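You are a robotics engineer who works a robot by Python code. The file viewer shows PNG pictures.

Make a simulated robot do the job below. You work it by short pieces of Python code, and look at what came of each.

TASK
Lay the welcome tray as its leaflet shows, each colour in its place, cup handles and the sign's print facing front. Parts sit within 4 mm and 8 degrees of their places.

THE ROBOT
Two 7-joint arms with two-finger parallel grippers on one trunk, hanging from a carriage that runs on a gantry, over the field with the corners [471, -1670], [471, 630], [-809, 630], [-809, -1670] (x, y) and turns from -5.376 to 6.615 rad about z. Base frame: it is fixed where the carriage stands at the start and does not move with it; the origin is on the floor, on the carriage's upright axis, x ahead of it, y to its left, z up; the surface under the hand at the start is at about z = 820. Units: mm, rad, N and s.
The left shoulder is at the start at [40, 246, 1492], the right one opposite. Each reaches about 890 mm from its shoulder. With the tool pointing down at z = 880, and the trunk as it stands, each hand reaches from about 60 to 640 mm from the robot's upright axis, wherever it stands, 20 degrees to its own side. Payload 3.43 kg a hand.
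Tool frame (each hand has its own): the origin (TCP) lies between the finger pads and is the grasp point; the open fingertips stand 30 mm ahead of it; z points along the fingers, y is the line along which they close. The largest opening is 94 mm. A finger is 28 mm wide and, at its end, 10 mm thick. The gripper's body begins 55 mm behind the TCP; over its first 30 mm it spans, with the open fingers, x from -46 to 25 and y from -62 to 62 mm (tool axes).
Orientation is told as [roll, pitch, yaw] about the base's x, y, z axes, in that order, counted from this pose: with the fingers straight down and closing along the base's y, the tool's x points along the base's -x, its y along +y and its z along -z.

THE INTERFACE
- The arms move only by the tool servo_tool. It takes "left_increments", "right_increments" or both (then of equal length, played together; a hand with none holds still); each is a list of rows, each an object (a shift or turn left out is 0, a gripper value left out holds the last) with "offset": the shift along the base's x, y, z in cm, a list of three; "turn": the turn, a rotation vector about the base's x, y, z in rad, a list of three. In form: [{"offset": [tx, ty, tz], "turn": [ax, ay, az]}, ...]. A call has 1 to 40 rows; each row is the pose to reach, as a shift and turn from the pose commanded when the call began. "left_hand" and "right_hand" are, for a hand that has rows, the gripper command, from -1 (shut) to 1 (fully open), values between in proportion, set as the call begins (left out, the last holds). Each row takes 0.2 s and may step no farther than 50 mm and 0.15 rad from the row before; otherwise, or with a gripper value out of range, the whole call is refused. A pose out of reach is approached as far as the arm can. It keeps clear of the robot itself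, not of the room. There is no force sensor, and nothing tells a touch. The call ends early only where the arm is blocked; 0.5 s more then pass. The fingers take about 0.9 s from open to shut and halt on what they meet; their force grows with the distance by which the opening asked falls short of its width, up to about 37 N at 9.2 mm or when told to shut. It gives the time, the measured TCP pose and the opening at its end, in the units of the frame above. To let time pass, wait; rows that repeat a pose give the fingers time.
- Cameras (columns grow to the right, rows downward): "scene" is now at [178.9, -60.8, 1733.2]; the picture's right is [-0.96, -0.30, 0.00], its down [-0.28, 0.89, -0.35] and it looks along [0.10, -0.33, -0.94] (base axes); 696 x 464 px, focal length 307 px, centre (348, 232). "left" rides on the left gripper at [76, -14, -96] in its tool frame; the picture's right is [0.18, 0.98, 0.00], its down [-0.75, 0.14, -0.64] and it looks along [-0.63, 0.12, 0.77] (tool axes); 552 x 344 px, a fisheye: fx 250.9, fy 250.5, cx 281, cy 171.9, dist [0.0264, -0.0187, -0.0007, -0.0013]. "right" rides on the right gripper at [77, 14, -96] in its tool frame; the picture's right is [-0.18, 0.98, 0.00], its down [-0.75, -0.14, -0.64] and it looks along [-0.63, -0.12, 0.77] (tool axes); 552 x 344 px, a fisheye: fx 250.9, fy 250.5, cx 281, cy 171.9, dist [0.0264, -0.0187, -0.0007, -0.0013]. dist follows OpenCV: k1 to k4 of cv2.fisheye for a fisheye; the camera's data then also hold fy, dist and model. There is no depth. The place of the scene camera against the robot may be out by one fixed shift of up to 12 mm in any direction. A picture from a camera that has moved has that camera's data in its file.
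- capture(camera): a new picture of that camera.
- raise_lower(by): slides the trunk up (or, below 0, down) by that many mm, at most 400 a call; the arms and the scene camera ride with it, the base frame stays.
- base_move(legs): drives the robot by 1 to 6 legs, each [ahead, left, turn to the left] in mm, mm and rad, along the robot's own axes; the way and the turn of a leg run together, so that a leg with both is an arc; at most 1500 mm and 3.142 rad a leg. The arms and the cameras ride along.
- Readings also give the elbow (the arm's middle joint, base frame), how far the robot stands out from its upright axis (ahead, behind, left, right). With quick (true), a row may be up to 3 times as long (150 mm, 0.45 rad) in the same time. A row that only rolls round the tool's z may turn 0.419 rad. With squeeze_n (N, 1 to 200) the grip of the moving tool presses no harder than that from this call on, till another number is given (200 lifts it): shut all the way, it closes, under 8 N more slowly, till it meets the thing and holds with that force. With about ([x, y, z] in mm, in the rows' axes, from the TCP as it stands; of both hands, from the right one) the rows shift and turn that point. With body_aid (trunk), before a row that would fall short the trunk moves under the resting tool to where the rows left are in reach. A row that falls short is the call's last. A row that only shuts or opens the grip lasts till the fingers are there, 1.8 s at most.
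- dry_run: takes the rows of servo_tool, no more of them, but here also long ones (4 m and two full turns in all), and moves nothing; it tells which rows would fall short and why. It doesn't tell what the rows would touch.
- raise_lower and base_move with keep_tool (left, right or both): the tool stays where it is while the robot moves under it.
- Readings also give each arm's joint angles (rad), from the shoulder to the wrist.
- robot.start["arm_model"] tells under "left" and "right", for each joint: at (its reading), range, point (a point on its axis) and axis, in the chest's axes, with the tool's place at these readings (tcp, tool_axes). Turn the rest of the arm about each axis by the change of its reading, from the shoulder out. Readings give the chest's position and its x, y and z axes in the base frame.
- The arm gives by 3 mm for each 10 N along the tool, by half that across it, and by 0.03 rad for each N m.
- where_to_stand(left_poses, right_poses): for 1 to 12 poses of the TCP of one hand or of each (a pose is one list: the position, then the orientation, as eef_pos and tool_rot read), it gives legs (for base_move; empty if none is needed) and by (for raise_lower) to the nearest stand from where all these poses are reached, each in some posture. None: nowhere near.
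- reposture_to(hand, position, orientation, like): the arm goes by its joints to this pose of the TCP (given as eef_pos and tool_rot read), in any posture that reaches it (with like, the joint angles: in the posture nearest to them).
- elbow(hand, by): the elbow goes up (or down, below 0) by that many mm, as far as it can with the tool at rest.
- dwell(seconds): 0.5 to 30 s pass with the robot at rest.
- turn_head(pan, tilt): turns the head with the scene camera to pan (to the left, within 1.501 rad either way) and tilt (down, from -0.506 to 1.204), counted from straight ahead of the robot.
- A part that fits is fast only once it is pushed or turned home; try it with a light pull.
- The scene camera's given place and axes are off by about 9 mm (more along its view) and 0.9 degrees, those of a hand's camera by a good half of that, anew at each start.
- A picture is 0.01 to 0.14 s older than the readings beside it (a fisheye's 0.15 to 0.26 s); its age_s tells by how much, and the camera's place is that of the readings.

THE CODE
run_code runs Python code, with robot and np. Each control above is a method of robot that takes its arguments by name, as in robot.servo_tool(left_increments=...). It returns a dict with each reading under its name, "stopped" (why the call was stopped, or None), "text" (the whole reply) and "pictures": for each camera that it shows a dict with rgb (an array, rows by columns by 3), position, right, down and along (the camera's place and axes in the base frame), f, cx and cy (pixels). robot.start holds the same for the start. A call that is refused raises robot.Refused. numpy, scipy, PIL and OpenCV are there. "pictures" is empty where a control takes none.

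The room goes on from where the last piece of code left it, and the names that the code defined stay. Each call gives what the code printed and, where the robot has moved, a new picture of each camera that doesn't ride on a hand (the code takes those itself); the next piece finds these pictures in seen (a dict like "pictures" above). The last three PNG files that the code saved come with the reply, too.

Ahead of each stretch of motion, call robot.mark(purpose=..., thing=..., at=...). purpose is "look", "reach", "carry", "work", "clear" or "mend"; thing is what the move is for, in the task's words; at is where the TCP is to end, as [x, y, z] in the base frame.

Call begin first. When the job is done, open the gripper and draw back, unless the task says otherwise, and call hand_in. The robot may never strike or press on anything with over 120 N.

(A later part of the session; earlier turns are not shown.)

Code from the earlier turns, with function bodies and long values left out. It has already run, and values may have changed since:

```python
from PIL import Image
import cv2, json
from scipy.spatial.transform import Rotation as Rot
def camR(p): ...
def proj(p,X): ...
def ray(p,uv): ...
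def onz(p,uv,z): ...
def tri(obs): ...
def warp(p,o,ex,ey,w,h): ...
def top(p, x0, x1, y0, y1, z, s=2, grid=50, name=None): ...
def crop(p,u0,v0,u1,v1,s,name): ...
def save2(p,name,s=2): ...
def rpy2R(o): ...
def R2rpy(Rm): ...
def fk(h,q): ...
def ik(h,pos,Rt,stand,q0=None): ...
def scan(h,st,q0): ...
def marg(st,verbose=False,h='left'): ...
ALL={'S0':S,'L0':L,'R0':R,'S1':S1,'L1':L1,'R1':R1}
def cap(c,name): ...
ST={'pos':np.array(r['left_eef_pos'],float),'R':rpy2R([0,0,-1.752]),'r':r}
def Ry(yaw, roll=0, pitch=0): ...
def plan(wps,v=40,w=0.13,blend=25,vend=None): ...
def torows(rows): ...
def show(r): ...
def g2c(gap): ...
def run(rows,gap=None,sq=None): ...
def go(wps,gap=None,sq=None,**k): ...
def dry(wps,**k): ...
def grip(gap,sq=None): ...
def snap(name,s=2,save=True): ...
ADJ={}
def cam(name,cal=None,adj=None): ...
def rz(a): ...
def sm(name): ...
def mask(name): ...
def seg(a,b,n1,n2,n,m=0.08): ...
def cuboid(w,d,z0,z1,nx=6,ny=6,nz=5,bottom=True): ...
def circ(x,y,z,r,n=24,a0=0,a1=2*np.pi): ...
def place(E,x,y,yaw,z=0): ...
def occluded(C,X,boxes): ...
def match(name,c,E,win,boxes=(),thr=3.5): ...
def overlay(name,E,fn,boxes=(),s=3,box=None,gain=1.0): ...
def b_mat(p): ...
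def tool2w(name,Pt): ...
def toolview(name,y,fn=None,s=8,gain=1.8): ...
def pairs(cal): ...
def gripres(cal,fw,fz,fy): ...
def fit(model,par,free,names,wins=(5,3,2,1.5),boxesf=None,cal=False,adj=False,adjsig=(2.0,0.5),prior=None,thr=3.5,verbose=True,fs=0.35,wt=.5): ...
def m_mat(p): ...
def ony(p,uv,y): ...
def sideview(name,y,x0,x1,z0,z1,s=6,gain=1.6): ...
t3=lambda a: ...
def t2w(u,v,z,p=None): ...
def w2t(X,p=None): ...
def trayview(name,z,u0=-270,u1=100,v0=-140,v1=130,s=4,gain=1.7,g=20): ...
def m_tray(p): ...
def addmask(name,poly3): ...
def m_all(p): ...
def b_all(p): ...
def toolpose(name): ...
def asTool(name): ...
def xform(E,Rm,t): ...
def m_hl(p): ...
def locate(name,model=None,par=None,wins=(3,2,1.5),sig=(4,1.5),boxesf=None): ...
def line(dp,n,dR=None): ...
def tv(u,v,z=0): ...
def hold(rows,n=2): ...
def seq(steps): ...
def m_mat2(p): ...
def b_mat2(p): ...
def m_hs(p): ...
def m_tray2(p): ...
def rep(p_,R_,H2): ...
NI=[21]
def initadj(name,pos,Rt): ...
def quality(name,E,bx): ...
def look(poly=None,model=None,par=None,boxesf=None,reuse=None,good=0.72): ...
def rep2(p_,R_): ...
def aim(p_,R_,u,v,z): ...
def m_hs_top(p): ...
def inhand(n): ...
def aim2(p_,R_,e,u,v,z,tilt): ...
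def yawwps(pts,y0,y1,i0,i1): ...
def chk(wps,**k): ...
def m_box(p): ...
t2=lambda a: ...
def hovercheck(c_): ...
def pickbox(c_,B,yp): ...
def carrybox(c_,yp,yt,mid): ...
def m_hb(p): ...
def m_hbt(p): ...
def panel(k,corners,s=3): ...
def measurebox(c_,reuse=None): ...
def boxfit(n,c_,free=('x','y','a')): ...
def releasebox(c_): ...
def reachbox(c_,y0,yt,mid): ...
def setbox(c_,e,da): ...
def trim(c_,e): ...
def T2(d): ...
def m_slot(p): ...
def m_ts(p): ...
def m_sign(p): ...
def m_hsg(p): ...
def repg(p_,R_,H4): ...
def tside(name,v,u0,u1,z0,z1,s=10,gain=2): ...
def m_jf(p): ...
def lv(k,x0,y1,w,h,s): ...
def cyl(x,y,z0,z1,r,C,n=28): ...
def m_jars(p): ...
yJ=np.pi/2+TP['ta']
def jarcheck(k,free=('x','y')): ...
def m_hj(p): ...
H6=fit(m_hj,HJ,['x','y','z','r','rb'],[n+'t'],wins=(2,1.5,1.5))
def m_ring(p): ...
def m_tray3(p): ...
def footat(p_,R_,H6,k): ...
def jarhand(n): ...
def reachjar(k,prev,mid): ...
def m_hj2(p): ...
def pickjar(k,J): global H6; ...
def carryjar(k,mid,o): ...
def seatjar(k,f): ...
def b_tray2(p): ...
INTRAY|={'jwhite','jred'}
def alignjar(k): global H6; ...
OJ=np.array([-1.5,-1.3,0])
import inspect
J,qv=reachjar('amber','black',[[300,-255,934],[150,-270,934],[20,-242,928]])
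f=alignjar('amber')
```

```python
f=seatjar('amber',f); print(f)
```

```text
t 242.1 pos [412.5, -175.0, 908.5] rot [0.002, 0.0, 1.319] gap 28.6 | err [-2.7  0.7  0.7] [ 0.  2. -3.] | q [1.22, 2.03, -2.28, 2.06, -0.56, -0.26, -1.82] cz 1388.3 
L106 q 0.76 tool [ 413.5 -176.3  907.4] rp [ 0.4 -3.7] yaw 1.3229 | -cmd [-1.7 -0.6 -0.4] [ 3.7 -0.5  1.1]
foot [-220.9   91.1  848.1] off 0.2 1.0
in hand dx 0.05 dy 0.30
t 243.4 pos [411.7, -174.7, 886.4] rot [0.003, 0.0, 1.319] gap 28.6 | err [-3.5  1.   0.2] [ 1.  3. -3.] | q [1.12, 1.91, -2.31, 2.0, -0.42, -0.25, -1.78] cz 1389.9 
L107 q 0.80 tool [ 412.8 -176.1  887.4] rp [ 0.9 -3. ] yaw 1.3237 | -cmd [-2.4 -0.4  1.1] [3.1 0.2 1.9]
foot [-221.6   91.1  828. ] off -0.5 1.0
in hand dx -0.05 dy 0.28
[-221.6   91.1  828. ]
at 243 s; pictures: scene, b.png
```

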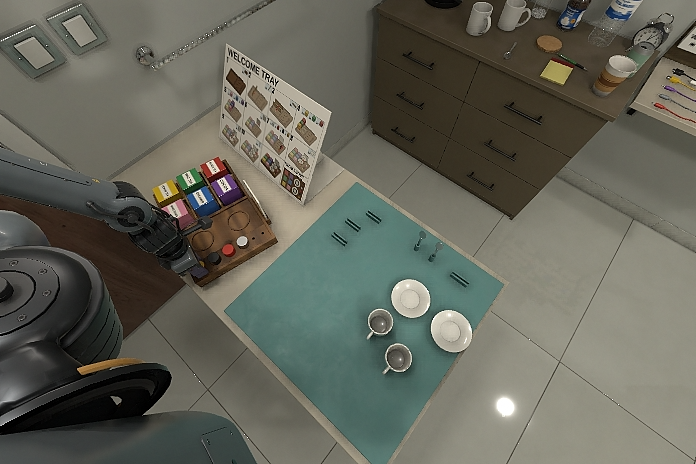

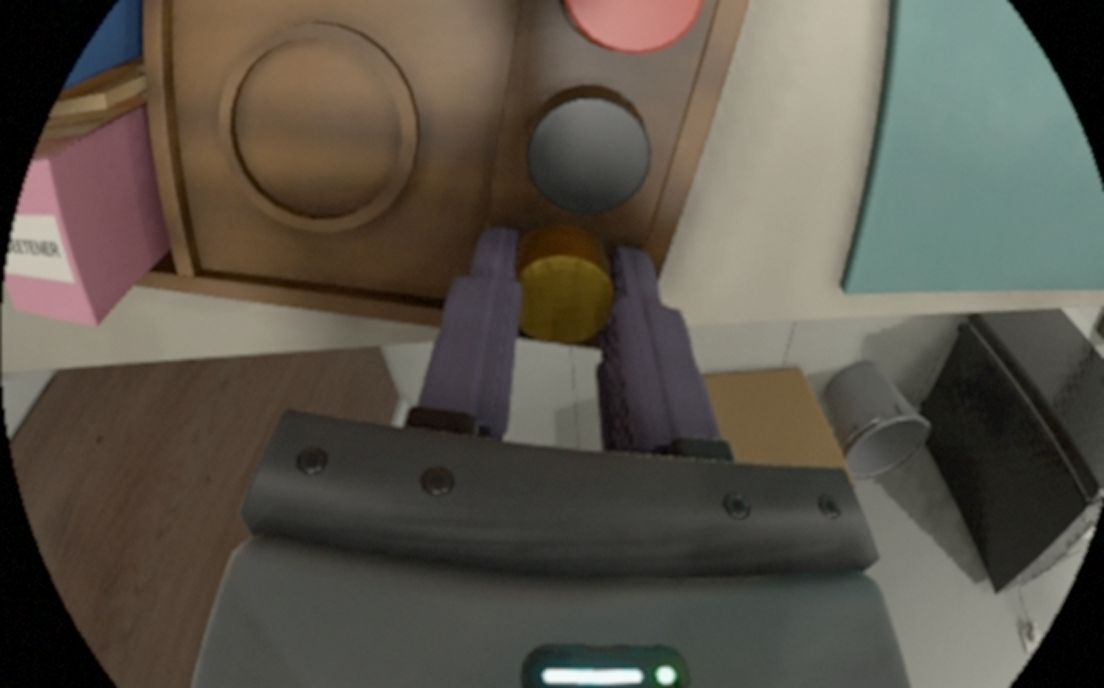

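```python
INTRAY.add('jamber')
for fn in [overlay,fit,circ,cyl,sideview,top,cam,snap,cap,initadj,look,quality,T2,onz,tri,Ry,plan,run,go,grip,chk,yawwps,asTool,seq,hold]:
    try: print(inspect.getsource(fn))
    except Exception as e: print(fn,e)
```

```text
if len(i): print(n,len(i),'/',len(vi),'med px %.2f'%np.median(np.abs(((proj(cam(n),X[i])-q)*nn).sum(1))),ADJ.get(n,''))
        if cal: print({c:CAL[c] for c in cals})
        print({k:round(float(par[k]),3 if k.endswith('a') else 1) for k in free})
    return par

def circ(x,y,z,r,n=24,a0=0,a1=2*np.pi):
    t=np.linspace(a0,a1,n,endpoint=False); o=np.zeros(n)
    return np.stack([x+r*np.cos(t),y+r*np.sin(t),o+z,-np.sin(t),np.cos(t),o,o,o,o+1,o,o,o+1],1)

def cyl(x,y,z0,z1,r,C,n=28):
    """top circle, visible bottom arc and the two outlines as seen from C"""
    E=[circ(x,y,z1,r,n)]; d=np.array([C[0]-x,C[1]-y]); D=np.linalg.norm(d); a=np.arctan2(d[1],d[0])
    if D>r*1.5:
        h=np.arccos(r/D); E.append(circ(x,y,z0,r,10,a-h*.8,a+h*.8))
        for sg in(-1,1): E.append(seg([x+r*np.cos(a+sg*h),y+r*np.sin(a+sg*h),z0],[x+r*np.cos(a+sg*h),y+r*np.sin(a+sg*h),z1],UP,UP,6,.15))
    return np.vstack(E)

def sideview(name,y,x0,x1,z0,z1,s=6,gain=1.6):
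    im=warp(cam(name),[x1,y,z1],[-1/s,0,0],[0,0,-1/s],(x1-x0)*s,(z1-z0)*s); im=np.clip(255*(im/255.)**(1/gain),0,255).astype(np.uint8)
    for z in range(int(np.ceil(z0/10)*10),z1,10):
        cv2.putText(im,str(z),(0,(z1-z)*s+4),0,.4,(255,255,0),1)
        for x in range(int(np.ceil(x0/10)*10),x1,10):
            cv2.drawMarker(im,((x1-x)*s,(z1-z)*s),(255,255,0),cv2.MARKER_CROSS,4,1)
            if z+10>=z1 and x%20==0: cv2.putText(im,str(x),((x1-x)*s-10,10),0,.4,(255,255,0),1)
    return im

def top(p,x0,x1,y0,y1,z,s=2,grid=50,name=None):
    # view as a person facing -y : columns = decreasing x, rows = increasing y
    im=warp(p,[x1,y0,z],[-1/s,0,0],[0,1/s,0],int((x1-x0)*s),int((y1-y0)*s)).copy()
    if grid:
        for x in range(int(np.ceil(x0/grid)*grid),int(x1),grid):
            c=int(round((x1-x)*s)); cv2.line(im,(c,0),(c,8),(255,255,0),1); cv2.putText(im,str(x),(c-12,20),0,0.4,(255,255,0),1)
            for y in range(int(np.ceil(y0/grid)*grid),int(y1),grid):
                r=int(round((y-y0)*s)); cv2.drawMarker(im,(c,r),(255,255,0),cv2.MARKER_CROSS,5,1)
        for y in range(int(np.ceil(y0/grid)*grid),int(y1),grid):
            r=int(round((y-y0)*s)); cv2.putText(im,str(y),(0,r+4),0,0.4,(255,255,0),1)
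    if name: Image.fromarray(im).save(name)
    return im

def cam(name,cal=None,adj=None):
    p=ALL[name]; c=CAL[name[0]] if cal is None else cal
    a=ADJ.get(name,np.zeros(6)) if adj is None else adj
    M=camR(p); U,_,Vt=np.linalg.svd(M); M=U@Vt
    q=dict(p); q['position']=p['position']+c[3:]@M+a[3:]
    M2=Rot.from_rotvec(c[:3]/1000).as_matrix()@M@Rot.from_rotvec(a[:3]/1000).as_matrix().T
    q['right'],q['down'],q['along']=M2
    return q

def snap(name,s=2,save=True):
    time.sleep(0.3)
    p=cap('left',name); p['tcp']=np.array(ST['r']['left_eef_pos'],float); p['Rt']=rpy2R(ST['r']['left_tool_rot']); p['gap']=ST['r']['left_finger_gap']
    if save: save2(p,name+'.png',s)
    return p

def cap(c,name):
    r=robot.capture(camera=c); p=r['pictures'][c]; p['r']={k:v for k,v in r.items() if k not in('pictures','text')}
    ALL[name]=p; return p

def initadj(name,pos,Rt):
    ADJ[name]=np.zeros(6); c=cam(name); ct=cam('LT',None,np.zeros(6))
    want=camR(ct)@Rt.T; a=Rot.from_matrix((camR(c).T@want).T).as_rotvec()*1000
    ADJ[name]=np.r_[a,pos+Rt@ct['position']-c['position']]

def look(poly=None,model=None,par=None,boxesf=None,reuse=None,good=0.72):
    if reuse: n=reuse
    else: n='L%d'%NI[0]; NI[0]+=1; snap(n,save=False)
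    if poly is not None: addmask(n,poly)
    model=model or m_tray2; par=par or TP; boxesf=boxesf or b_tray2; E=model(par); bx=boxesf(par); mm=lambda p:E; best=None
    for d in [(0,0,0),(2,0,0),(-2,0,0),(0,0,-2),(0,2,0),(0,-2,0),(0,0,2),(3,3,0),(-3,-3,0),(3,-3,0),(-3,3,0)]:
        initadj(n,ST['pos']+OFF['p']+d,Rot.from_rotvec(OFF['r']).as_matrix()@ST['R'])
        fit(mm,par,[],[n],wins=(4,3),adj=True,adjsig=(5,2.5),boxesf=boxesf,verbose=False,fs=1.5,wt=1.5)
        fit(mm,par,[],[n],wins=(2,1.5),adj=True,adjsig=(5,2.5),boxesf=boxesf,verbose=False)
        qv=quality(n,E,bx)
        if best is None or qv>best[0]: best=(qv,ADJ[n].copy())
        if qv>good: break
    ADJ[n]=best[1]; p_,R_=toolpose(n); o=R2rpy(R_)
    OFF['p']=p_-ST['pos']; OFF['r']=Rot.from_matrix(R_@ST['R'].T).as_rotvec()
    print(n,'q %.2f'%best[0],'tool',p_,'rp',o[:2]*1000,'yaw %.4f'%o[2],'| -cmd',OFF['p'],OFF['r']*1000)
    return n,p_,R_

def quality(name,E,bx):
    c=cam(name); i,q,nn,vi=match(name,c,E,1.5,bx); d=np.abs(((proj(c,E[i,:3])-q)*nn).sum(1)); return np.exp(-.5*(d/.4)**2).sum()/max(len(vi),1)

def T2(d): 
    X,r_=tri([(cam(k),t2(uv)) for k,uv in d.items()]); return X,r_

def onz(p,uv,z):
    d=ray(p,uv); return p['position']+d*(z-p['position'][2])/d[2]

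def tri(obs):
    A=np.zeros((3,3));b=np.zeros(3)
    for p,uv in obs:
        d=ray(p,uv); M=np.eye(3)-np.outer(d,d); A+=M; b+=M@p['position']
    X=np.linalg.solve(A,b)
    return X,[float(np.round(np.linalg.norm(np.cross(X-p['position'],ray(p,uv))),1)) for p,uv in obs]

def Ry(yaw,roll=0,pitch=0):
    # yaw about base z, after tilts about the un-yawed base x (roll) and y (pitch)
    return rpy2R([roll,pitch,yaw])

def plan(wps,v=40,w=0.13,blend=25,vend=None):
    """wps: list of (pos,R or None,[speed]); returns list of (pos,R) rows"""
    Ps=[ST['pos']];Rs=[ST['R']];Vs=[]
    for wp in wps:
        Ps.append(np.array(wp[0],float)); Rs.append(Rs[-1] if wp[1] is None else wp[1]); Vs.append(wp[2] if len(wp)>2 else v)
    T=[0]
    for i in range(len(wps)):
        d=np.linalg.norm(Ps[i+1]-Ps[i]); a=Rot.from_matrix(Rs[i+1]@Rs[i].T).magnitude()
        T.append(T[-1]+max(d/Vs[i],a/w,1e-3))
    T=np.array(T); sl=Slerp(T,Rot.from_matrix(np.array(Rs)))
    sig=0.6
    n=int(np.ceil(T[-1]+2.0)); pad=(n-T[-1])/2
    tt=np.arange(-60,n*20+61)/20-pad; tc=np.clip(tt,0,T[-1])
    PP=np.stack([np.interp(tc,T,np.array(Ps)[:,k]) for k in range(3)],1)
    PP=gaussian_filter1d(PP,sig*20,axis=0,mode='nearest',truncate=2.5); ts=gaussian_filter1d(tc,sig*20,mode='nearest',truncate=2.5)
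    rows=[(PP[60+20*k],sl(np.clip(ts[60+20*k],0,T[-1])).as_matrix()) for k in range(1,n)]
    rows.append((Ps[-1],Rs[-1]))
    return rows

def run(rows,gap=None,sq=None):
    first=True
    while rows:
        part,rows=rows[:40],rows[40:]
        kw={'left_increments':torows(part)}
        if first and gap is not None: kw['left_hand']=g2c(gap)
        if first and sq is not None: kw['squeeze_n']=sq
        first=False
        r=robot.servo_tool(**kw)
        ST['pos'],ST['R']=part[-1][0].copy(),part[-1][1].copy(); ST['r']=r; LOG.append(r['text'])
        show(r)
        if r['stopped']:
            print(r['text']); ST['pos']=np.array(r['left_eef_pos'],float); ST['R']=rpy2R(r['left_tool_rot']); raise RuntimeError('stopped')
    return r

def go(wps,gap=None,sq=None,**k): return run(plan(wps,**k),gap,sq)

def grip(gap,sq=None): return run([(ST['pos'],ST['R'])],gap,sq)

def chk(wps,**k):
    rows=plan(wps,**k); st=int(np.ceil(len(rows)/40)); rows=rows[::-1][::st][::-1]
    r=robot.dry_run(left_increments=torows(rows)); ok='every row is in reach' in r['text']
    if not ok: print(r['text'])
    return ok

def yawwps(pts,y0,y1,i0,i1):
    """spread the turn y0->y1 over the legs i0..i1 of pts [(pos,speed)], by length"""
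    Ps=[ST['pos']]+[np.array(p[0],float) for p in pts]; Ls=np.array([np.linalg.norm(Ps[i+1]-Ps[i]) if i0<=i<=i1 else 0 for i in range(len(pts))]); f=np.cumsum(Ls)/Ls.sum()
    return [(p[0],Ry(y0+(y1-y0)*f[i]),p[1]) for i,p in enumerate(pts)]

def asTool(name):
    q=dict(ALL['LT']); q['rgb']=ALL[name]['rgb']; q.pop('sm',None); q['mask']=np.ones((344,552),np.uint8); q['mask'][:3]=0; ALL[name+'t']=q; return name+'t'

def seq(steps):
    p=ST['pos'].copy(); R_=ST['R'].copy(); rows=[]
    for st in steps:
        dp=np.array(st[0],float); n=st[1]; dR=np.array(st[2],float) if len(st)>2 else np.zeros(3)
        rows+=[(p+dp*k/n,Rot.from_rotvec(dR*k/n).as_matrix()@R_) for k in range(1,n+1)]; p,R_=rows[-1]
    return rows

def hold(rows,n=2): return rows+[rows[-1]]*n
at 243 s; pictures: none, as the robot has not moved
```

```python
cap('scene','S5')
for n in ALL:
    if n.endswith('t') or n=='LT': continue
    try:
        c=cam(n); out=[]
        for X in ([-60,-485,840],[-185,-480,840]):
            uv=proj(c,np.array([X],float))[0]; d=np.array(X)-c['position']
            ok=(d@c['along']>0) and 0<uv[0]<c['rgb'].shape[1] and 0<uv[1]<c['rgb'].shape[0]
            out.append((ok,uv.round(),round(np.linalg.norm(d)),round(np.degrees(np.arcsin(-d[2]/np.linalg.norm(d))))))
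        if out[0][0] or out[1][0]: print(n,c['position'].round(),out)
    except Exception as e: print(n,e)
```

```text
S0 [ 179.  -61. 1733.] [(np.True_, array([462., 232.]), 1017, 61), (np.True_, array([502., 245.]), 1052, 58)]
S1 [  80. -171. 1733.] [(np.True_, array([339., 229.]), 957, 69), (np.True_, array([374., 213.]), 982, 65)]
L1 [ 130. -208. 1262.] [(np.True_, array([96., 27.]), 540, 51), (np.False_, array([ 66., -11.]), 593, 45)]
R1 [-125. -451. 1177.] [(np.True_, array([308.,  44.]), 345, 78), (np.False_, array([227.,  -8.]), 344, 79)]
S2 [  20. -214. 1641.] [(np.True_, array([442., 321.]), 849, 71), (np.True_, array([484., 358.]), 869, 67)]
L2 [ -94. -226. 1162.] [(np.True_, array([299., 167.]), 415, 51), (np.True_, array([223., 165.]), 420, 50)]
L3 [ -37. -419. 1119.] [(np.True_, array([216.,  24.]), 287, 76), (np.False_, array([143., -46.]), 321, 60)]
S3 [  20. -213. 1640.] [(np.True_, array([442., 321.]), 848, 71), (np.True_, array([484., 358.]), 868, 67)]
L18 [ 302. -477. 1016.] [(np.True_, array([243., 277.]), 402, 26), (np.True_, array([236., 303.]), 518, 20)]
L19 [ 302. -475.  979.] [(np.True_, array([242., 298.]), 388, 21), (np.True_, array([236., 321.]), 507, 16)]
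L20 [ 703. -364. 1031.] [(np.True_, array([338., 328.]), 796, 14), (np.True_, array([332., 337.]), 916, 12)]
L21 [ 703. -365. 1027.] [(np.True_, array([338., 329.]), 795, 14), (np.True_, array([331., 338.]), 915, 12)]
L22 [ 703. -364. 1022.] [(np.True_, array([338., 331.]), 793, 13), (np.True_, array([331., 340.]), 914, 11)]
L23 [ 702. -365. 1007.] [(np.True_, array([338., 335.]), 789, 12), (np.True_, array([332., 343.]), 910, 11)]
L24 [ 703. -365. 1003.] [(np.True_, array([338., 335.]), 789, 12), (np.True_, array([332., 343.]), 910, 10)]
L25 [ 701. -364. 1003.] [(np.True_, array([339., 338.]), 787, 12), (np.False_, array([332., 346.]), 908, 10)]
L26 [ 702. -364.  999.] [(np.True_, array([339., 338.]), 787, 12), (np.False_, array([332., 346.]), 908, 10)]
L27 [ 702. -365.  981.] [(np.True_, array([340., 344.]), 784, 10), (np.False_, array([333., 351.]), 905, 9)]
L28 [ 301. -536. 1017.] [(np.True_, array([206., 273.]), 405, 26), (np.True_, array([207., 300.]), 520, 20)]
L29 [ 300. -535.  978.] [(np.True_, array([201., 294.]), 389, 21), (np.True_, array([204., 318.]), 507, 16)]
L30 [ 720. -290. 1029.] [(np.True_, array([360., 326.]), 826, 13), (np.True_, array([351., 336.]), 943, 12)]
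L31 [ 720. -291. 1021.] [(np.True_, array([362., 328.]), 824, 13), (np.True_, array([353., 337.]), 942, 11)]
L32 [ 720. -291. 1007.] [(np.True_, array([363., 333.]), 821, 12), (np.True_, array([354., 341.]), 939, 10)]
L33 [ 722. -293. 1002.] [(np.True_, array([361., 333.]), 821, 11), (np.True_, array([352., 341.]), 940, 10)]
L34 [ 720. -292. 1005.] [(np.True_, array([362., 334.]), 820, 12), (np.True_, array([352., 342.]), 939, 10)]
L35 [ 718. -290. 1009.] [(np.True_, array([362., 337.]), 820, 12), (np.False_, array([353., 346.]), 938, 10)]
L36 [ 719. -292. 1005.] [(np.True_, array([364., 337.]), 819, 12), (np.False_, array([355., 346.]), 938, 10)]
L37 [ 719. -291. 1004.] [(np.True_, array([363., 337.]), 820, 12), (np.False_, array([354., 346.]), 938, 10)]
L38 [ 720. -292. 1005.] [(np.True_, array([362., 338.]), 820, 12), (np.False_, array([353., 346.]), 938, 10)]
L39 [ 718. -291. 1004.] [(np.True_, array([361., 338.]), 818, 12), (np.False_, array([351., 347.]), 937, 10)]
L47 [ 130. -242. 1031.] [(np.True_, array([543.,  80.]), 363, 32), (np.True_, array([536., 154.]), 439, 26)]
L48 [ 130. -242. 1031.] [(np.True_, array([543.,  80.]), 363, 32), (np.True_, array([536., 154.]), 439, 26)]
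S4 [  20. -214. 1638.] [(np.True_, array([442., 321.]), 846, 70), (np.True_, array([485., 358.]), 866, 67)]
L49 [  89. -273. 1029.] [(np.True_, array([529.,  54.]), 320, 36), (np.True_, array([528., 140.]), 392, 29)]
L50 [  87. -274. 1006.] [(np.True_, array([543.,  62.]), 306, 33), (np.True_, array([538., 151.]), 380, 26)]
L51 [ 667. -169. 1062.] [(np.True_, array([ 16., 223.]), 823, 16), (np.True_, array([  1., 219.]), 934, 14)]
L52 [ 668. -171. 1008.] [(np.True_, array([  8., 237.]), 810, 12), (np.False_, array([ -7., 231.]), 922, 11)]
L53 [  68. -428. 1031.] [(np.False_, array([452.,  -9.]), 237, 54), (np.True_, array([526.,  58.]), 321, 36)]
L54 [  66. -427. 1005.] [(np.False_, array([471.,  -8.]), 216, 50), (np.True_, array([543.,  66.]), 305, 33)]
L55 [ 647. -249. 1063.] [(np.True_, array([  4., 204.]), 778, 17), (np.False_, array([-10., 202.]), 892, 15)]
L70 [ 251. -321. 1031.] [(np.True_, array([377., 252.]), 400, 29), (np.True_, array([352., 287.]), 501, 22)]
L71 [ 250. -319. 1005.] [(np.True_, array([382., 265.]), 388, 25), (np.True_, array([356., 298.]), 492, 20)]
L75 [  61. -531. 1094.] [(np.True_, array([233., 109.]), 285, 63), (np.True_, array([236., 190.]), 357, 45)]
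L76 [ -45. -594. 1079.] [(np.True_, array([159.,   3.]), 263, 65), (np.True_, array([157., 117.]), 299, 53)]
L77 [ -48. -596. 1031.] [(np.True_, array([134.,   5.]), 221, 60), (np.True_, array([137., 137.]), 262, 47)]
L78 [ 513. -409. 1064.] [(np.True_, array([328., 297.]), 620, 21), (np.True_, array([322., 313.]), 737, 18)]
L79 [ 518. -411. 1059.] [(np.True_, array([327., 299.]), 622, 21), (np.True_, array([321., 315.]), 739, 17)]
L80 [ 516. -409. 1052.] [(np.True_, array([329., 303.]), 618, 20), (np.True_, array([323., 319.]), 735, 17)]
L81 [ 517. -411. 1039.] [(np.True_, array([328., 307.]), 614, 19), (np.True_, array([322., 322.]), 733, 16)]
L82 [ 516. -409. 1040.] [(np.True_, array([329., 308.]), 615, 19), (np.True_, array([323., 322.]), 733, 16)]
S5 [ -80. -223. 1640.] [(np.True_, array([408., 299.]), 842, 72), (np.True_, array([447., 332.]), 847, 71)]
at 243 s; pictures: none, as the robot has not moved
```

```python
def crop(n,X,rad=70,size=400,gain=1.0,up=None):
    # virtual pinhole view looking at X
    c=cam(n); d=np.array(X,float)-c['position']; D=np.linalg.norm(d); d/=D
    r=np.cross(d,[0,0,1.]); r/=np.linalg.norm(r); dn=np.cross(d,r); s=2*rad/size
    im=warp(c,np.array(X,float)-r*rad-dn*rad,r*s,dn*s,size,size)
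    im=np.clip(255*(im/255.)**(1/gain),0,255).astype(np.uint8).copy()
    cv2.putText(im,n,(3,14),0,.5,(255,255,0),1)
    return im,(np.array(X,float),r,dn,s,rad,c['position'])
A=[-60,-485,838];B=[-185,-480,838]
ims=[crop(n,X)[0] for n,X in [('L2',A),('L75',A),('L49',A),('L70',A),('L2',B),('L75',B),('L76',B),('L77',B),('L18',A),('L19',A),('L71',A),('L49',B)]]
Image.fromarray(np.vstack([np.hstack(ims[i:i+4]) for i in (0,4,8)])).save('a.png')
```

```text
at 243 s; pictures: a.png
```

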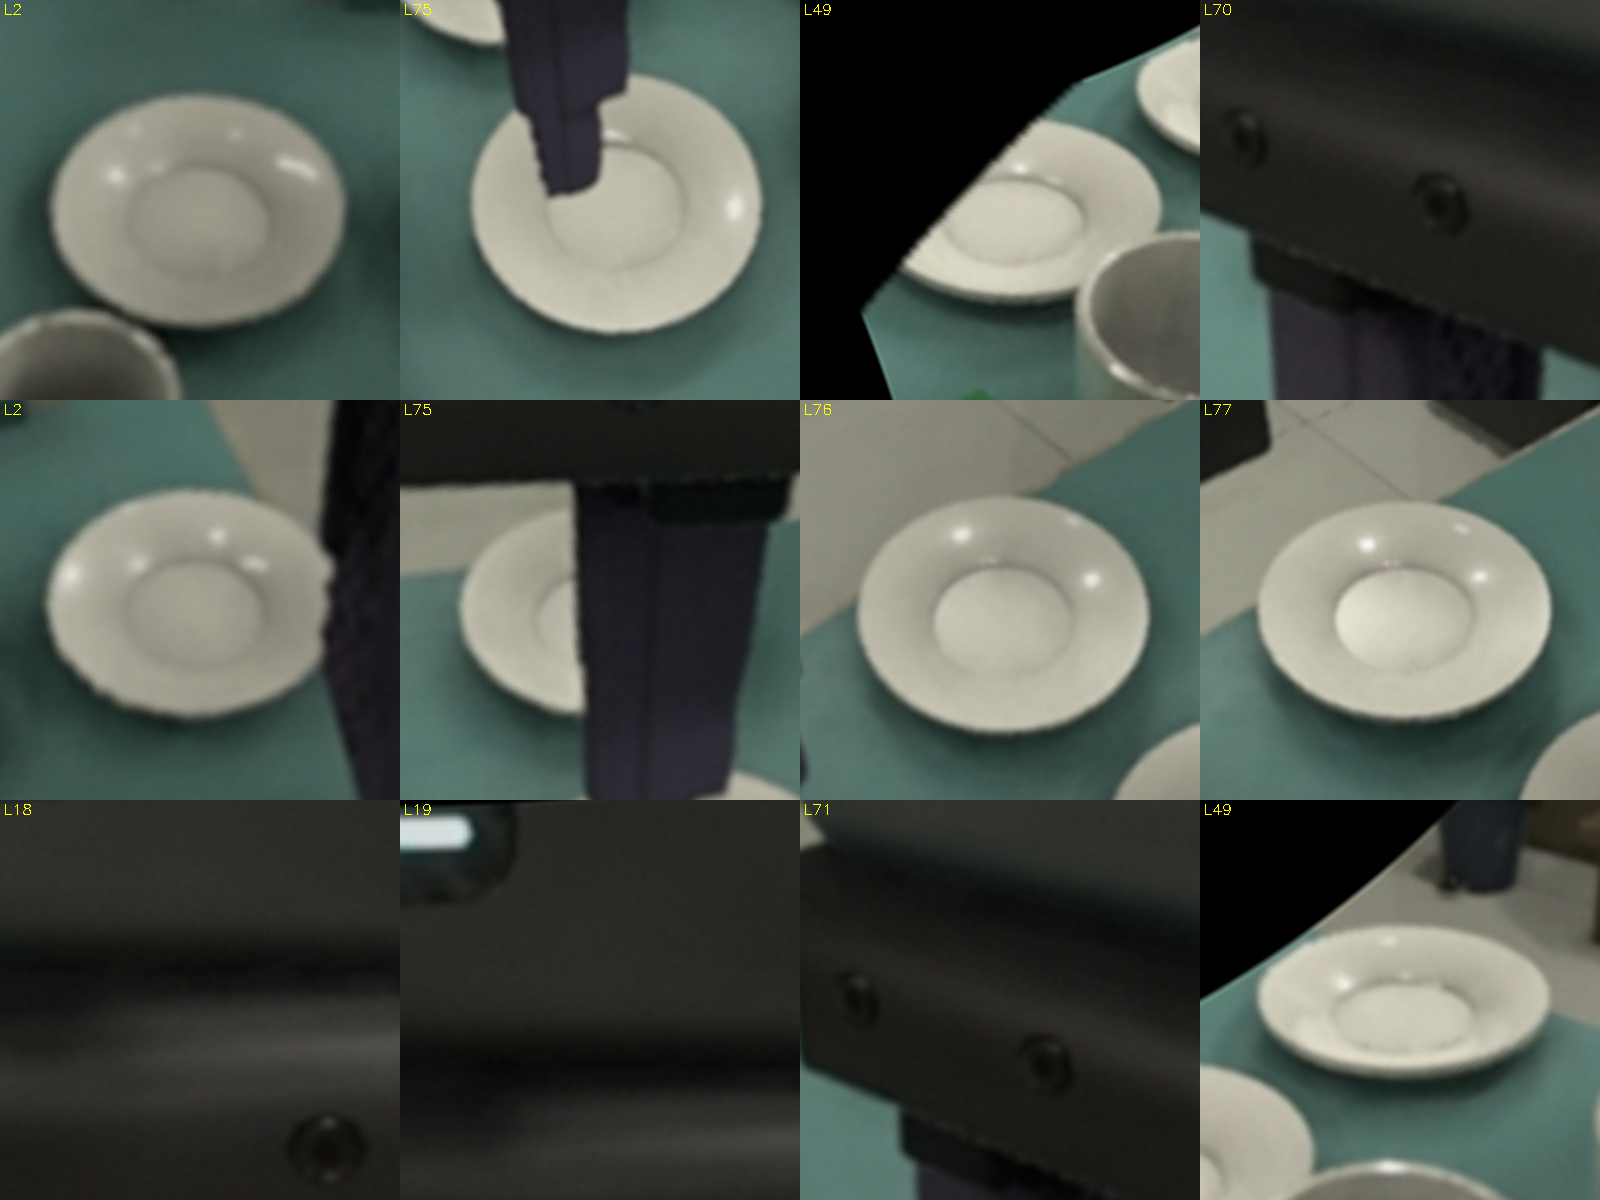

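```python
SA=dict(ax=-60,ay=-485,bx=-185,by=-480,z=838,r=51,wz=831,wr=24.5)
def m_sau(p): return np.vstack([circ(p['ax'],p['ay'],p['z'],p['r'],48),circ(p['bx'],p['by'],p['z'],p['r'],48)])
def m_sau2(p): return np.vstack([m_sau(p),circ(p['ax'],p['ay'],p['wz'],p['wr'],24),circ(p['bx'],p['by'],p['wz'],p['wr'],24)])
NS=['L2','L3','L47','L49','L53','L75','L76','L77']
ADJ['L77']=ADJ['L76'].copy()
SA=fit(m_sau,SA,['ax','ay','bx','by','z','r'],NS,wins=(6,4,3,2),adj=['L77'],adjsig=(3,1))
SA=fit(m_sau2,SA,['ax','ay','bx','by','z','r','wz','wr'],NS,wins=(3,2,1.5),adj=True,adjsig=(4,1.5))
def cropov(n,X,E,rad=70,size=400,gain=1.):
    im,(X,r,dn,s,rad,C)=crop(n,X,rad,size,gain); d=np.cross(r,dn)
    V=E[:,:3]-C; t=((X-C)@d)/(V@d); P=C+V*t[:,None]-X
    for u,v in zip((P@r+rad)/s,(P@dn+rad)/s): 
        if abs(u)<2000 and abs(v)<2000: cv2.circle(im,(int(round(u)),int(round(v))),1,(255,0,0),-1)
    return im
E=m_sau2(SA)
ims=[cropov(n,X,E) for n,X in [('L2',A),('L75',A),('L49',A),('L3',A),('L2',B),('L53',B),('L76',B),('L77',B),('L47',B),('L50',B),('S5',B),('L49',B)]]
Image.fromarray(np.vstack([np.hstack(ims[i:i+4]) for i in (0,4,8)])).save('a.png')
```

```text
L2 84 / 84 med px 0.18 [-1.7  0.4  1.6  0.2 -0.5 -0.2]
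L3 31 / 31 med px 0.77 [ 4.2  1.8  0.2 -0.3  0.9 -0. ]
L47 42 / 45 med px 0.72 [ 1.2  4.3 -0.2  1.5  0.6 -0.2]
L49 50 / 51 med px 0.74 [-0.1  3.9 -2.9  1.7 -0.5 -0.6]
L53 41 / 41 med px 0.79 [ 0.3  4.5  1.6  1.2  0.2 -1.3]
L75 55 / 55 med px 0.46 [-2.9  1.8  6.5  2.4  1.5 -0.2]
L76 60 / 73 med px 1.34 [-4.2  1.   6.8  1.   2.1 -0.2]
L77 74 / 74 med px 0.10 [ 1.2  1.5 -2.   0.7 -0.2  1.3]
{'ax': -59.4, 'ay': -480.4, 'bx': -182.9, 'by': -478.9, 'z': 842.7, 'r': 50.6}
L2 131 / 132 med px 0.18 [ 1.   0.7 -0.2  0.  -0.6 -0.4]
L3 52 / 53 med px 0.08 [ 4.5  4.  -1.2 -1.8  2.5  0.7]
L47 68 / 77 med px 0.27 [-0.3 -1.2  2.4  0.6 -0.5 -0. ]
L49 83 / 86 med px 0.21 [ 1.  -2.8  2.4  0.9 -0.4 -0.5]
L53 63 / 63 med px 0.18 [-1.  -2.   0.9 -0.1 -1.4 -0.4]
L75 79 / 83 med px 0.09 [-1.8 -0.6  1.9  0.9 -0.7  0.6]
L76 107 / 109 med px 0.11 [ 1.4  0.1 -0.  -0.4  1.   0.6]
L77 111 / 111 med px 0.13 [-1.1 -0.2 -2.1 -0.2  0.2 -0.5]
{'ax': -60.4, 'ay': -480.6, 'bx': -183.2, 'by': -479.4, 'z': 840.8, 'r': 50.3, 'wz': 829.2, 'wr': 24.0}
at 243 s; pictures: a.png
```

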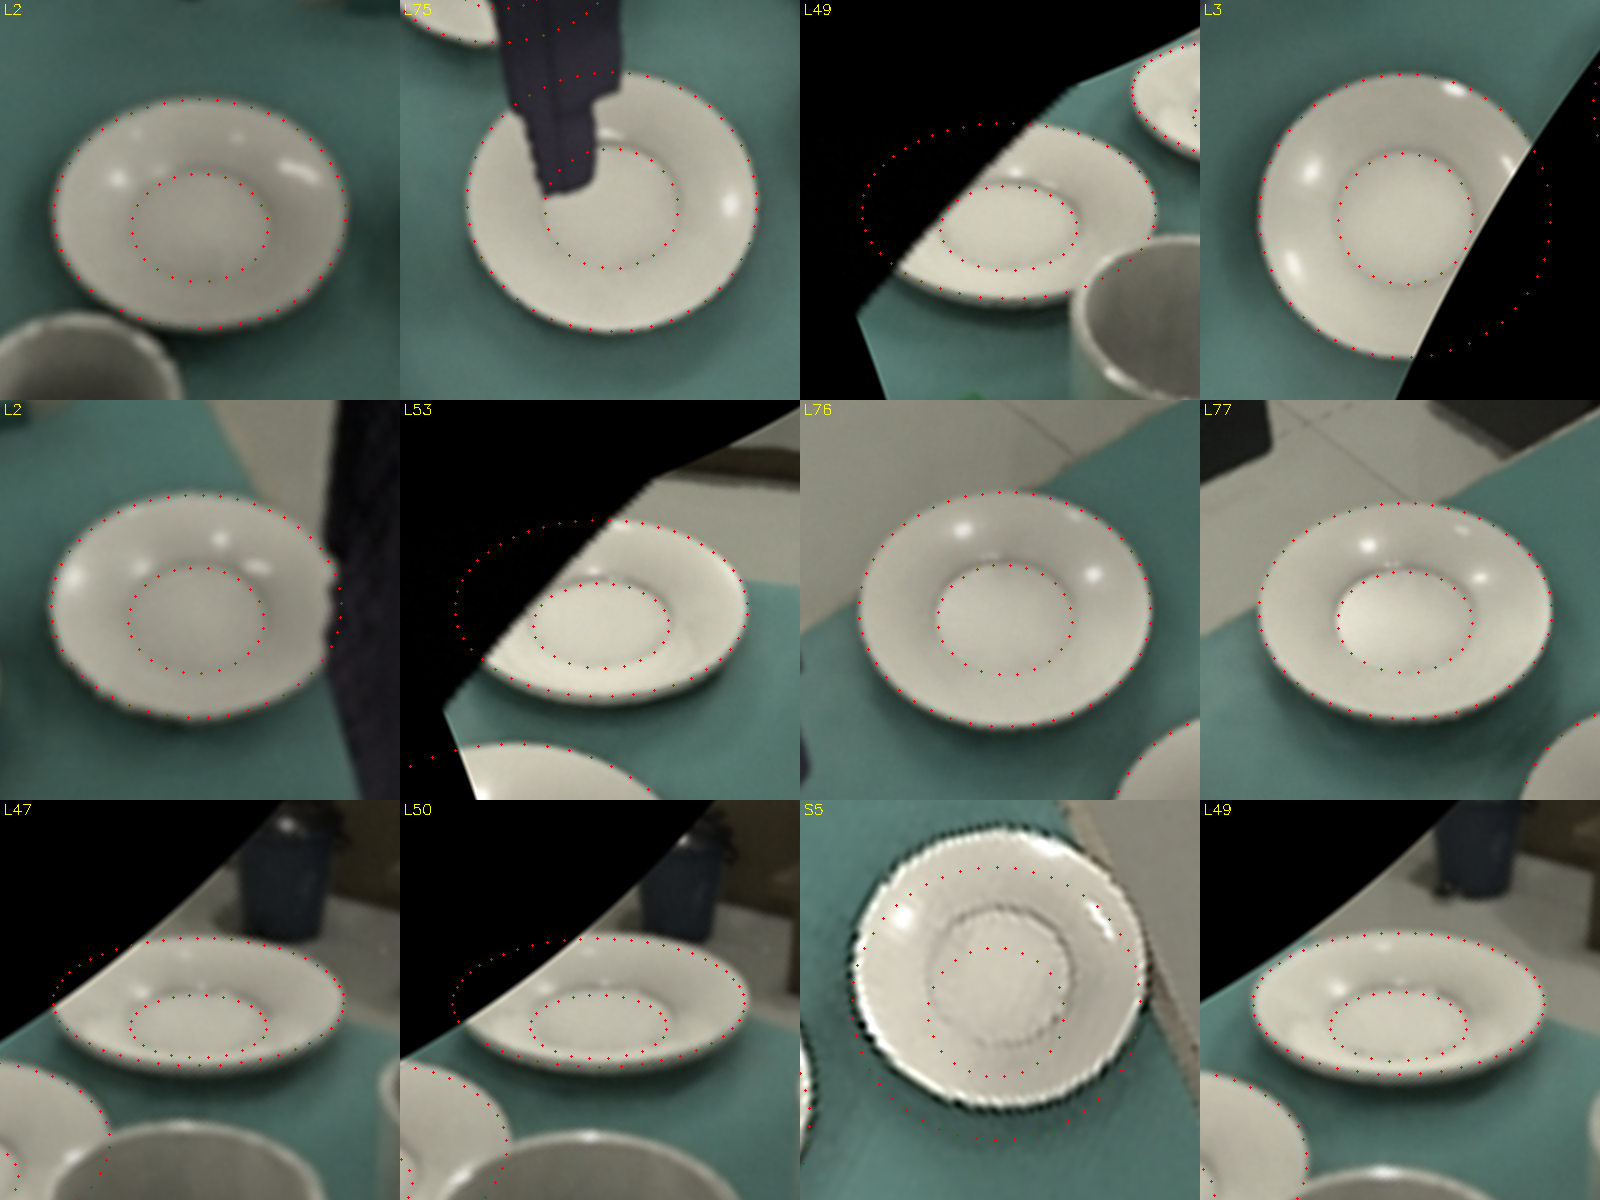

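```python
CU=dict(ax=-45,ay=-380,bx=-127,by=-345,z=885,r=32)
ims=[]
for n,X in [('L2',[-45,-380,870]),('L2',[-127,-345,870]),('L3',[-45,-380,870]),('L3',[-127,-345,870]),('L49',[-45,-380,870]),('L49',[-127,-345,870]),('L47',[-45,-380,870]),('L47',[-127,-345,870]),('L53',[-45,-380,870]),('L53',[-127,-345,870]),('L75',[-45,-380,870]),('L76',[-127,-345,870])]:
    ims.append(crop(n,X)[0])
Image.fromarray(np.vstack([np.hstack(ims[i:i+4]) for i in (0,4,8)])).save('a.png')
im1=top(cam('S4'),-260,120,-660,-280,841,s=2); im2=top(cam('S5'),-260,120,-660,-280,841,s=2)
Image.fromarray(np.hstack([im1,im2])).save('b.png')
```

```text
at 243 s; pictures: a.png, b.png
```

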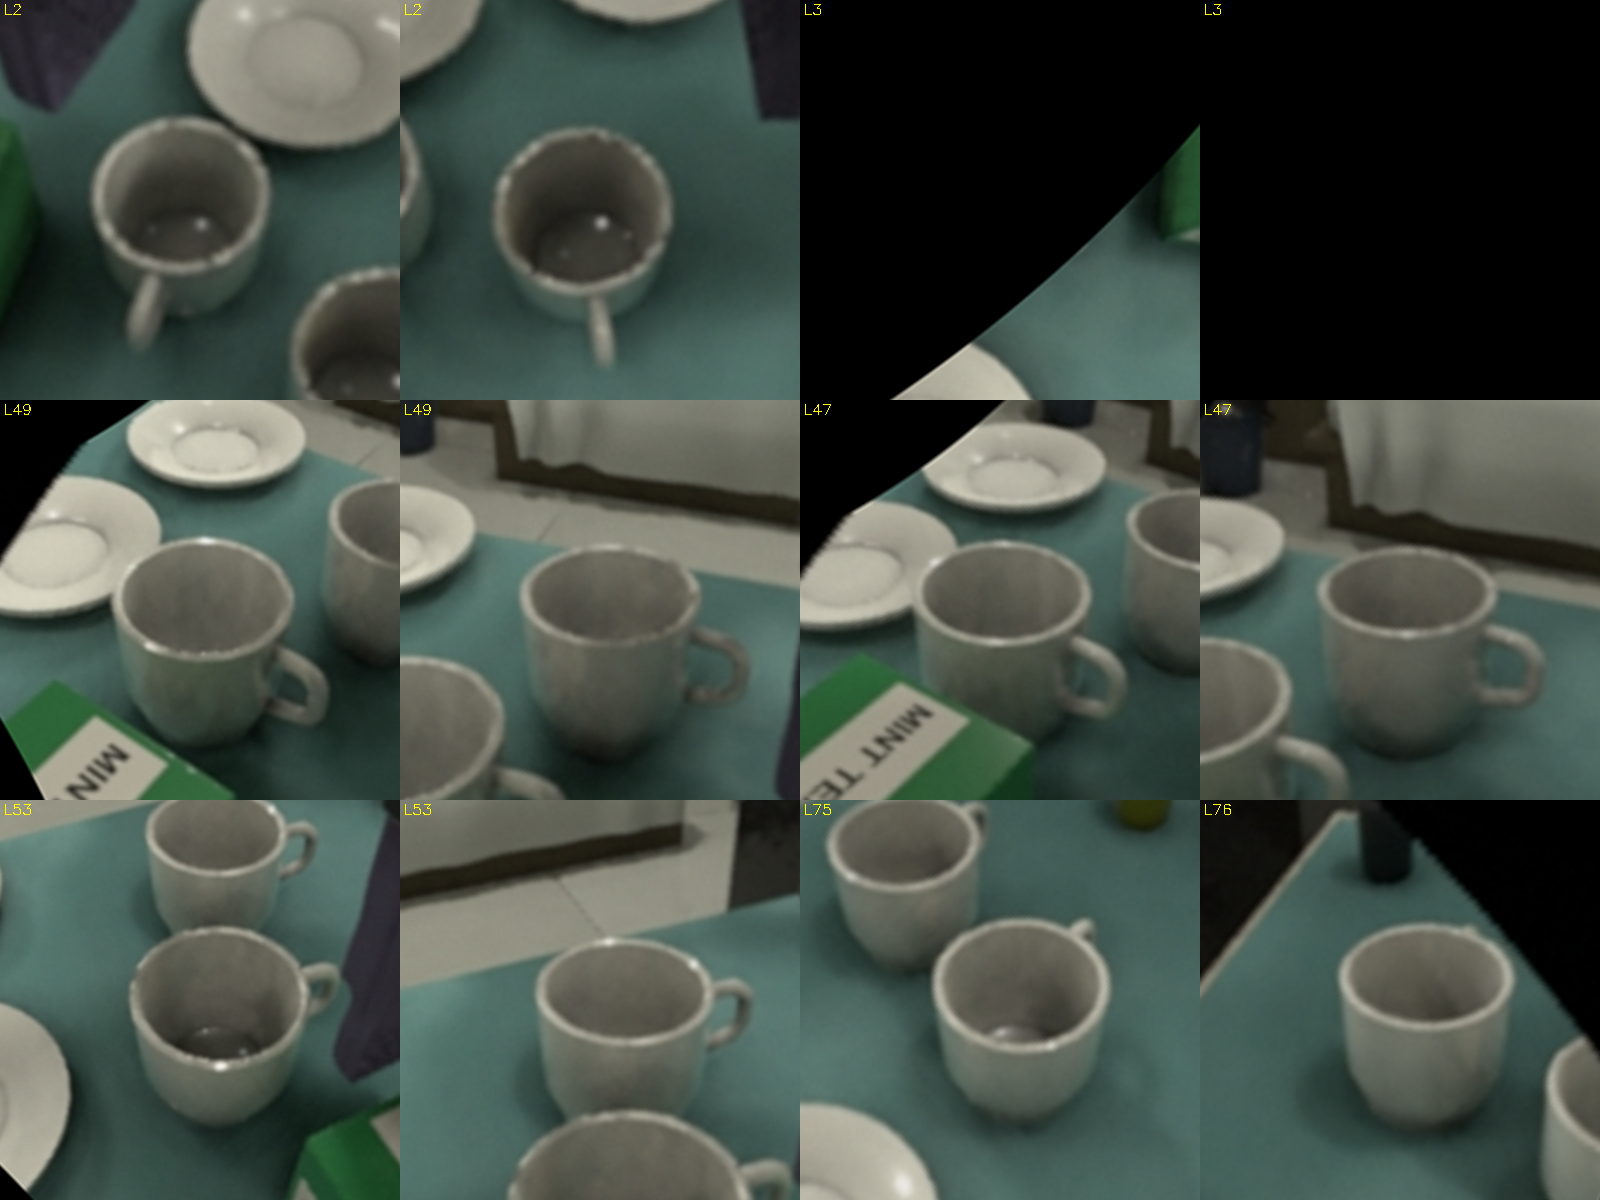

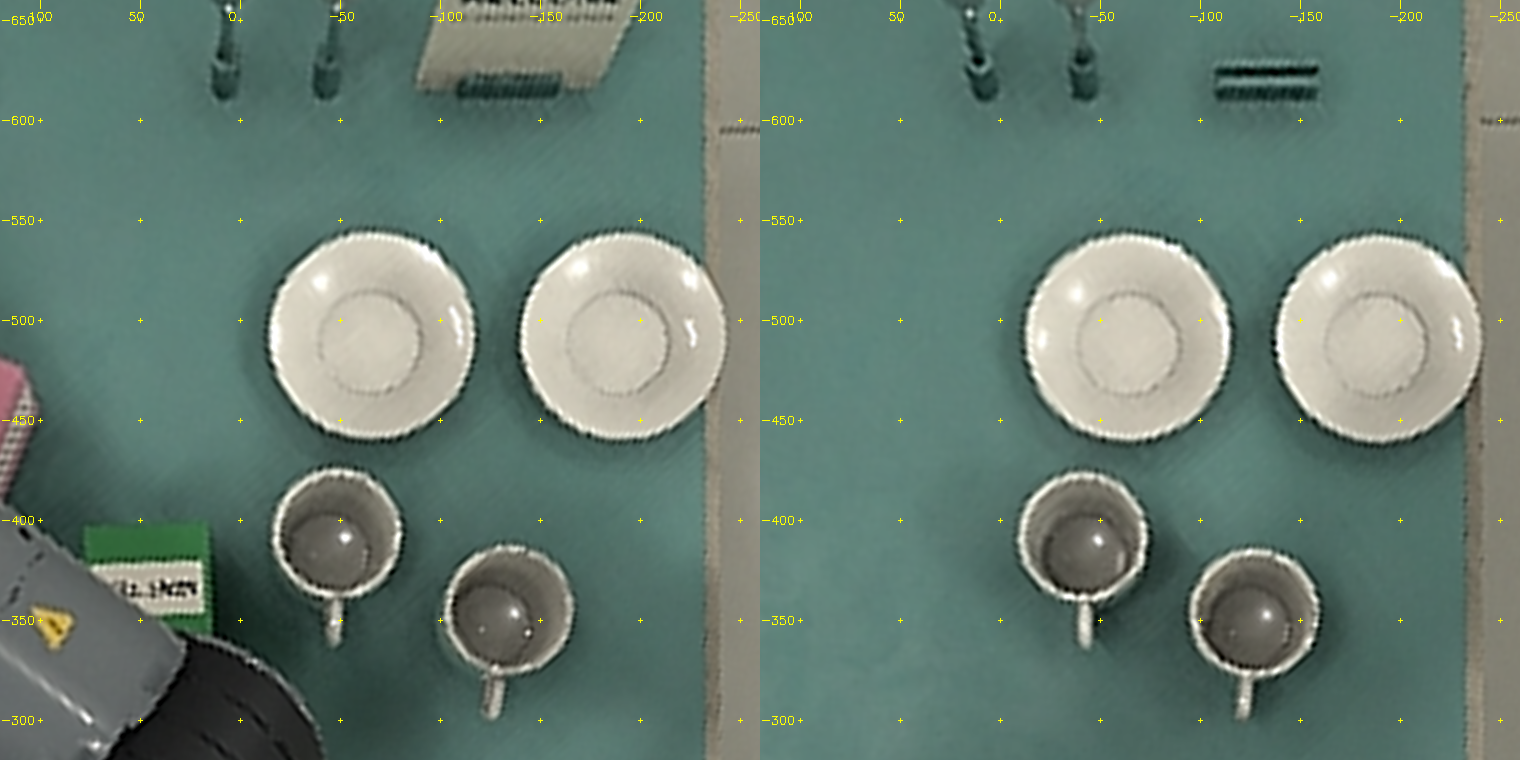

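```python
tx=Ry(yJ)[:,0]; ty=Ry(yJ)[:,1]; print(tx,ty)
def m_s1(p): return np.vstack([circ(p['x'],p['y'],p['z'],p['r'],64),circ(p['x'],p['y'],p['z']-p['dz'],p['wr'],32)])
def reachsaucer(c,prev,mid):
    p0=ST['pos'].copy(); X=np.r_[c,0]-tx*43
    wp=[(p0+[0,0,34],None,20)]+[(m,Ry(yJ),43) for m in mid]+[(X+[4,0,915],Ry(yJ),35),(X+[0,0,882],Ry(yJ),20)]
    assert chk(wp+[(X+[0,0,864],None),(X+tx*11+[0,0,864],None),(X+[0,0,930],None)])
    robot.mark(purpose="clear",thing=prev,at=(p0+[0,0,34]).round().tolist())
    run([(p0+[0,0,1],ST['R'])]*3,gap=94)
    robot.mark(purpose="reach",thing="saucer",at=(X+tx*11+[0,0,864]).round().tolist())
    run(hold(plan(wp),2))
    n='L%d'%NI[0]; NI[0]+=1; snap(n,save=False); initadj(n,ST['pos'],ST['R'])
    S=dict(x=c[0],y=c[1],z=840.8,r=50.3,dz=11.6,wr=24)
    S=fit(m_s1,S,['x','y'],[n],wins=(8,5,3,2)); S=fit(m_s1,S,['x','y','r','wr','dz'],[n],wins=(2,1.5)); print('q',quality(n,m_s1(S),()))
    overlay(n,m_s1(S),'a.png',s=2.5); return S
SS=reachsaucer([SA['ax'],SA['ay']],'amber jar',[[300,-250,936],[150,-375,938],[15,-436,936]])
```

```text
[-0.2 -1.   0. ] [-1.   0.2  0. ]
t 244.6 pos [414.1, -176.2, 887.7] rot [0.005, 0.001, 1.319] gap 94.0 | err [-1.1 -0.5  0.5] [ 0.  5. -3.] | q [1.07, 1.91, -2.26, 2.01, -0.41, -0.24, -1.76] cz 1388.6 
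t 248.9 pos [-51.6, -438.3, 883.6] rot [0.005, -0.001, 1.317] gap 94.0 | err [-1.8  0.6  1.6] [ 2.  5. -5.] | q [1.18, 0.48, -1.8, 1.61, -1.16, -0.36, -0.54] cz 1387.7 
L108 73 / 82 med px 0.20 [-1.7 -3.1  2.9  1.3 -0.3  0. ]
{'x': -57.1, 'y': -479.1}
L108 74 / 82 med px 0.10 [-1.7 -3.1  2.9  1.3 -0.3  0. ]
{'x': -57.1, 'y': -479.0, 'r': 50.2, 'wr': 24.3, 'dz': 11.2}
q 0.7786059403925483
at 249 s; pictures: scene, a.png
```

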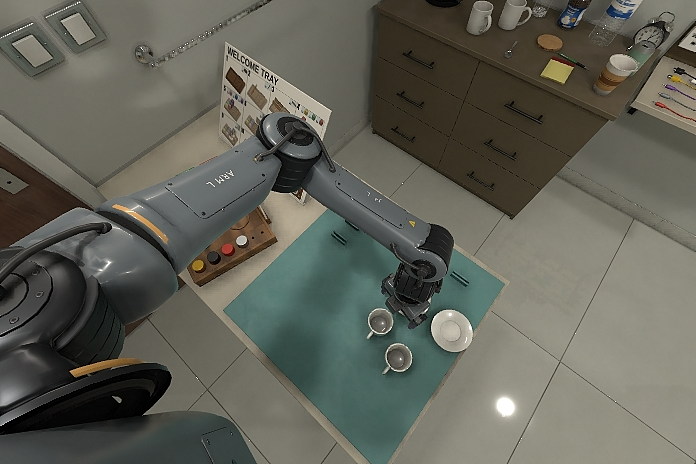

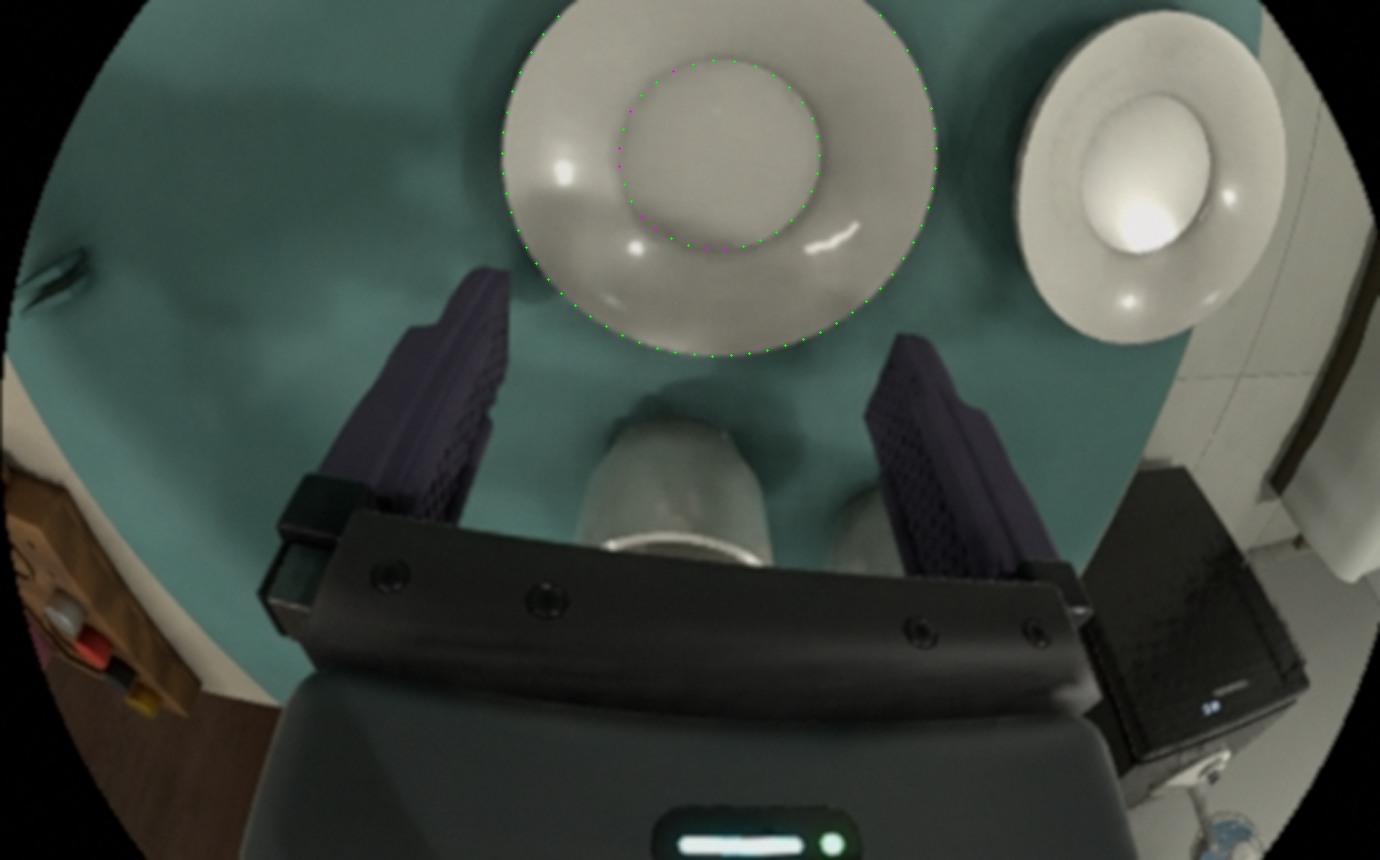

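```python
c=np.array([SS['x'],SS['y'],0])
run(hold(plan([(c-tx*40+[0,0,864],None,14),(c-tx*31+[0,0,863.3],None,6)]),2))
def m_hs(p):
    E=np.vstack([circ(0,0,0,p['r'],64),circ(0,0,-p['dz'],p['wr'],32)])
    R_=Rot.from_rotvec([p['rx']/1000,p['ry']/1000,0]).as_matrix()@np.diag([1,-1,-1.])
    return np.hstack([E[:,:3]@R_.T+[p['x'],p['y'],p['z']]]+[E[:,k:k+3]@R_.T for k in (3,6,9)])
FM=np.array([[0,1032],[0,290],[560,290],[640,330],[640,480],[1020,480],[1060,370],[1656,370],[1656,1032]])
def sauhand(H,free=('x','y','z'),wins=(5,3,2,1.5),n=None,fn='a.png'):
    if n is None: n='L%d'%NI[0]; NI[0]+=1; snap(n,save=False)
    t=asTool(n); ALL[t]['mask']=mask(n).copy()
    H=fit(m_hs,H,list(free),[t],wins=wins); print('q %.2f'%quality(t,m_hs(H),()))
    overlay(t,m_hs(H),fn,s=2.5); return H
HS=sauhand(dict(x=31,y=0,z=23,r=50.2,dz=11.2,wr=24.3,rx=0,ry=0))
```

```text
t 250.4 pos [-51.1, -448.3, 864.0] rot [0.005, 0.001, 1.317] gap 94.0 | err [-1.6  0.7  0.7] [ 0.  5. -5.] | q [1.16, 0.45, -1.83, 1.53, -1.11, -0.34, -0.6] cz 1389.3 
L109t 76 / 84 med px 0.16 
{'x': 30.8, 'y': 0.3, 'z': 22.7}
q 0.71
at 250 s; pictures: scene, a.png
```

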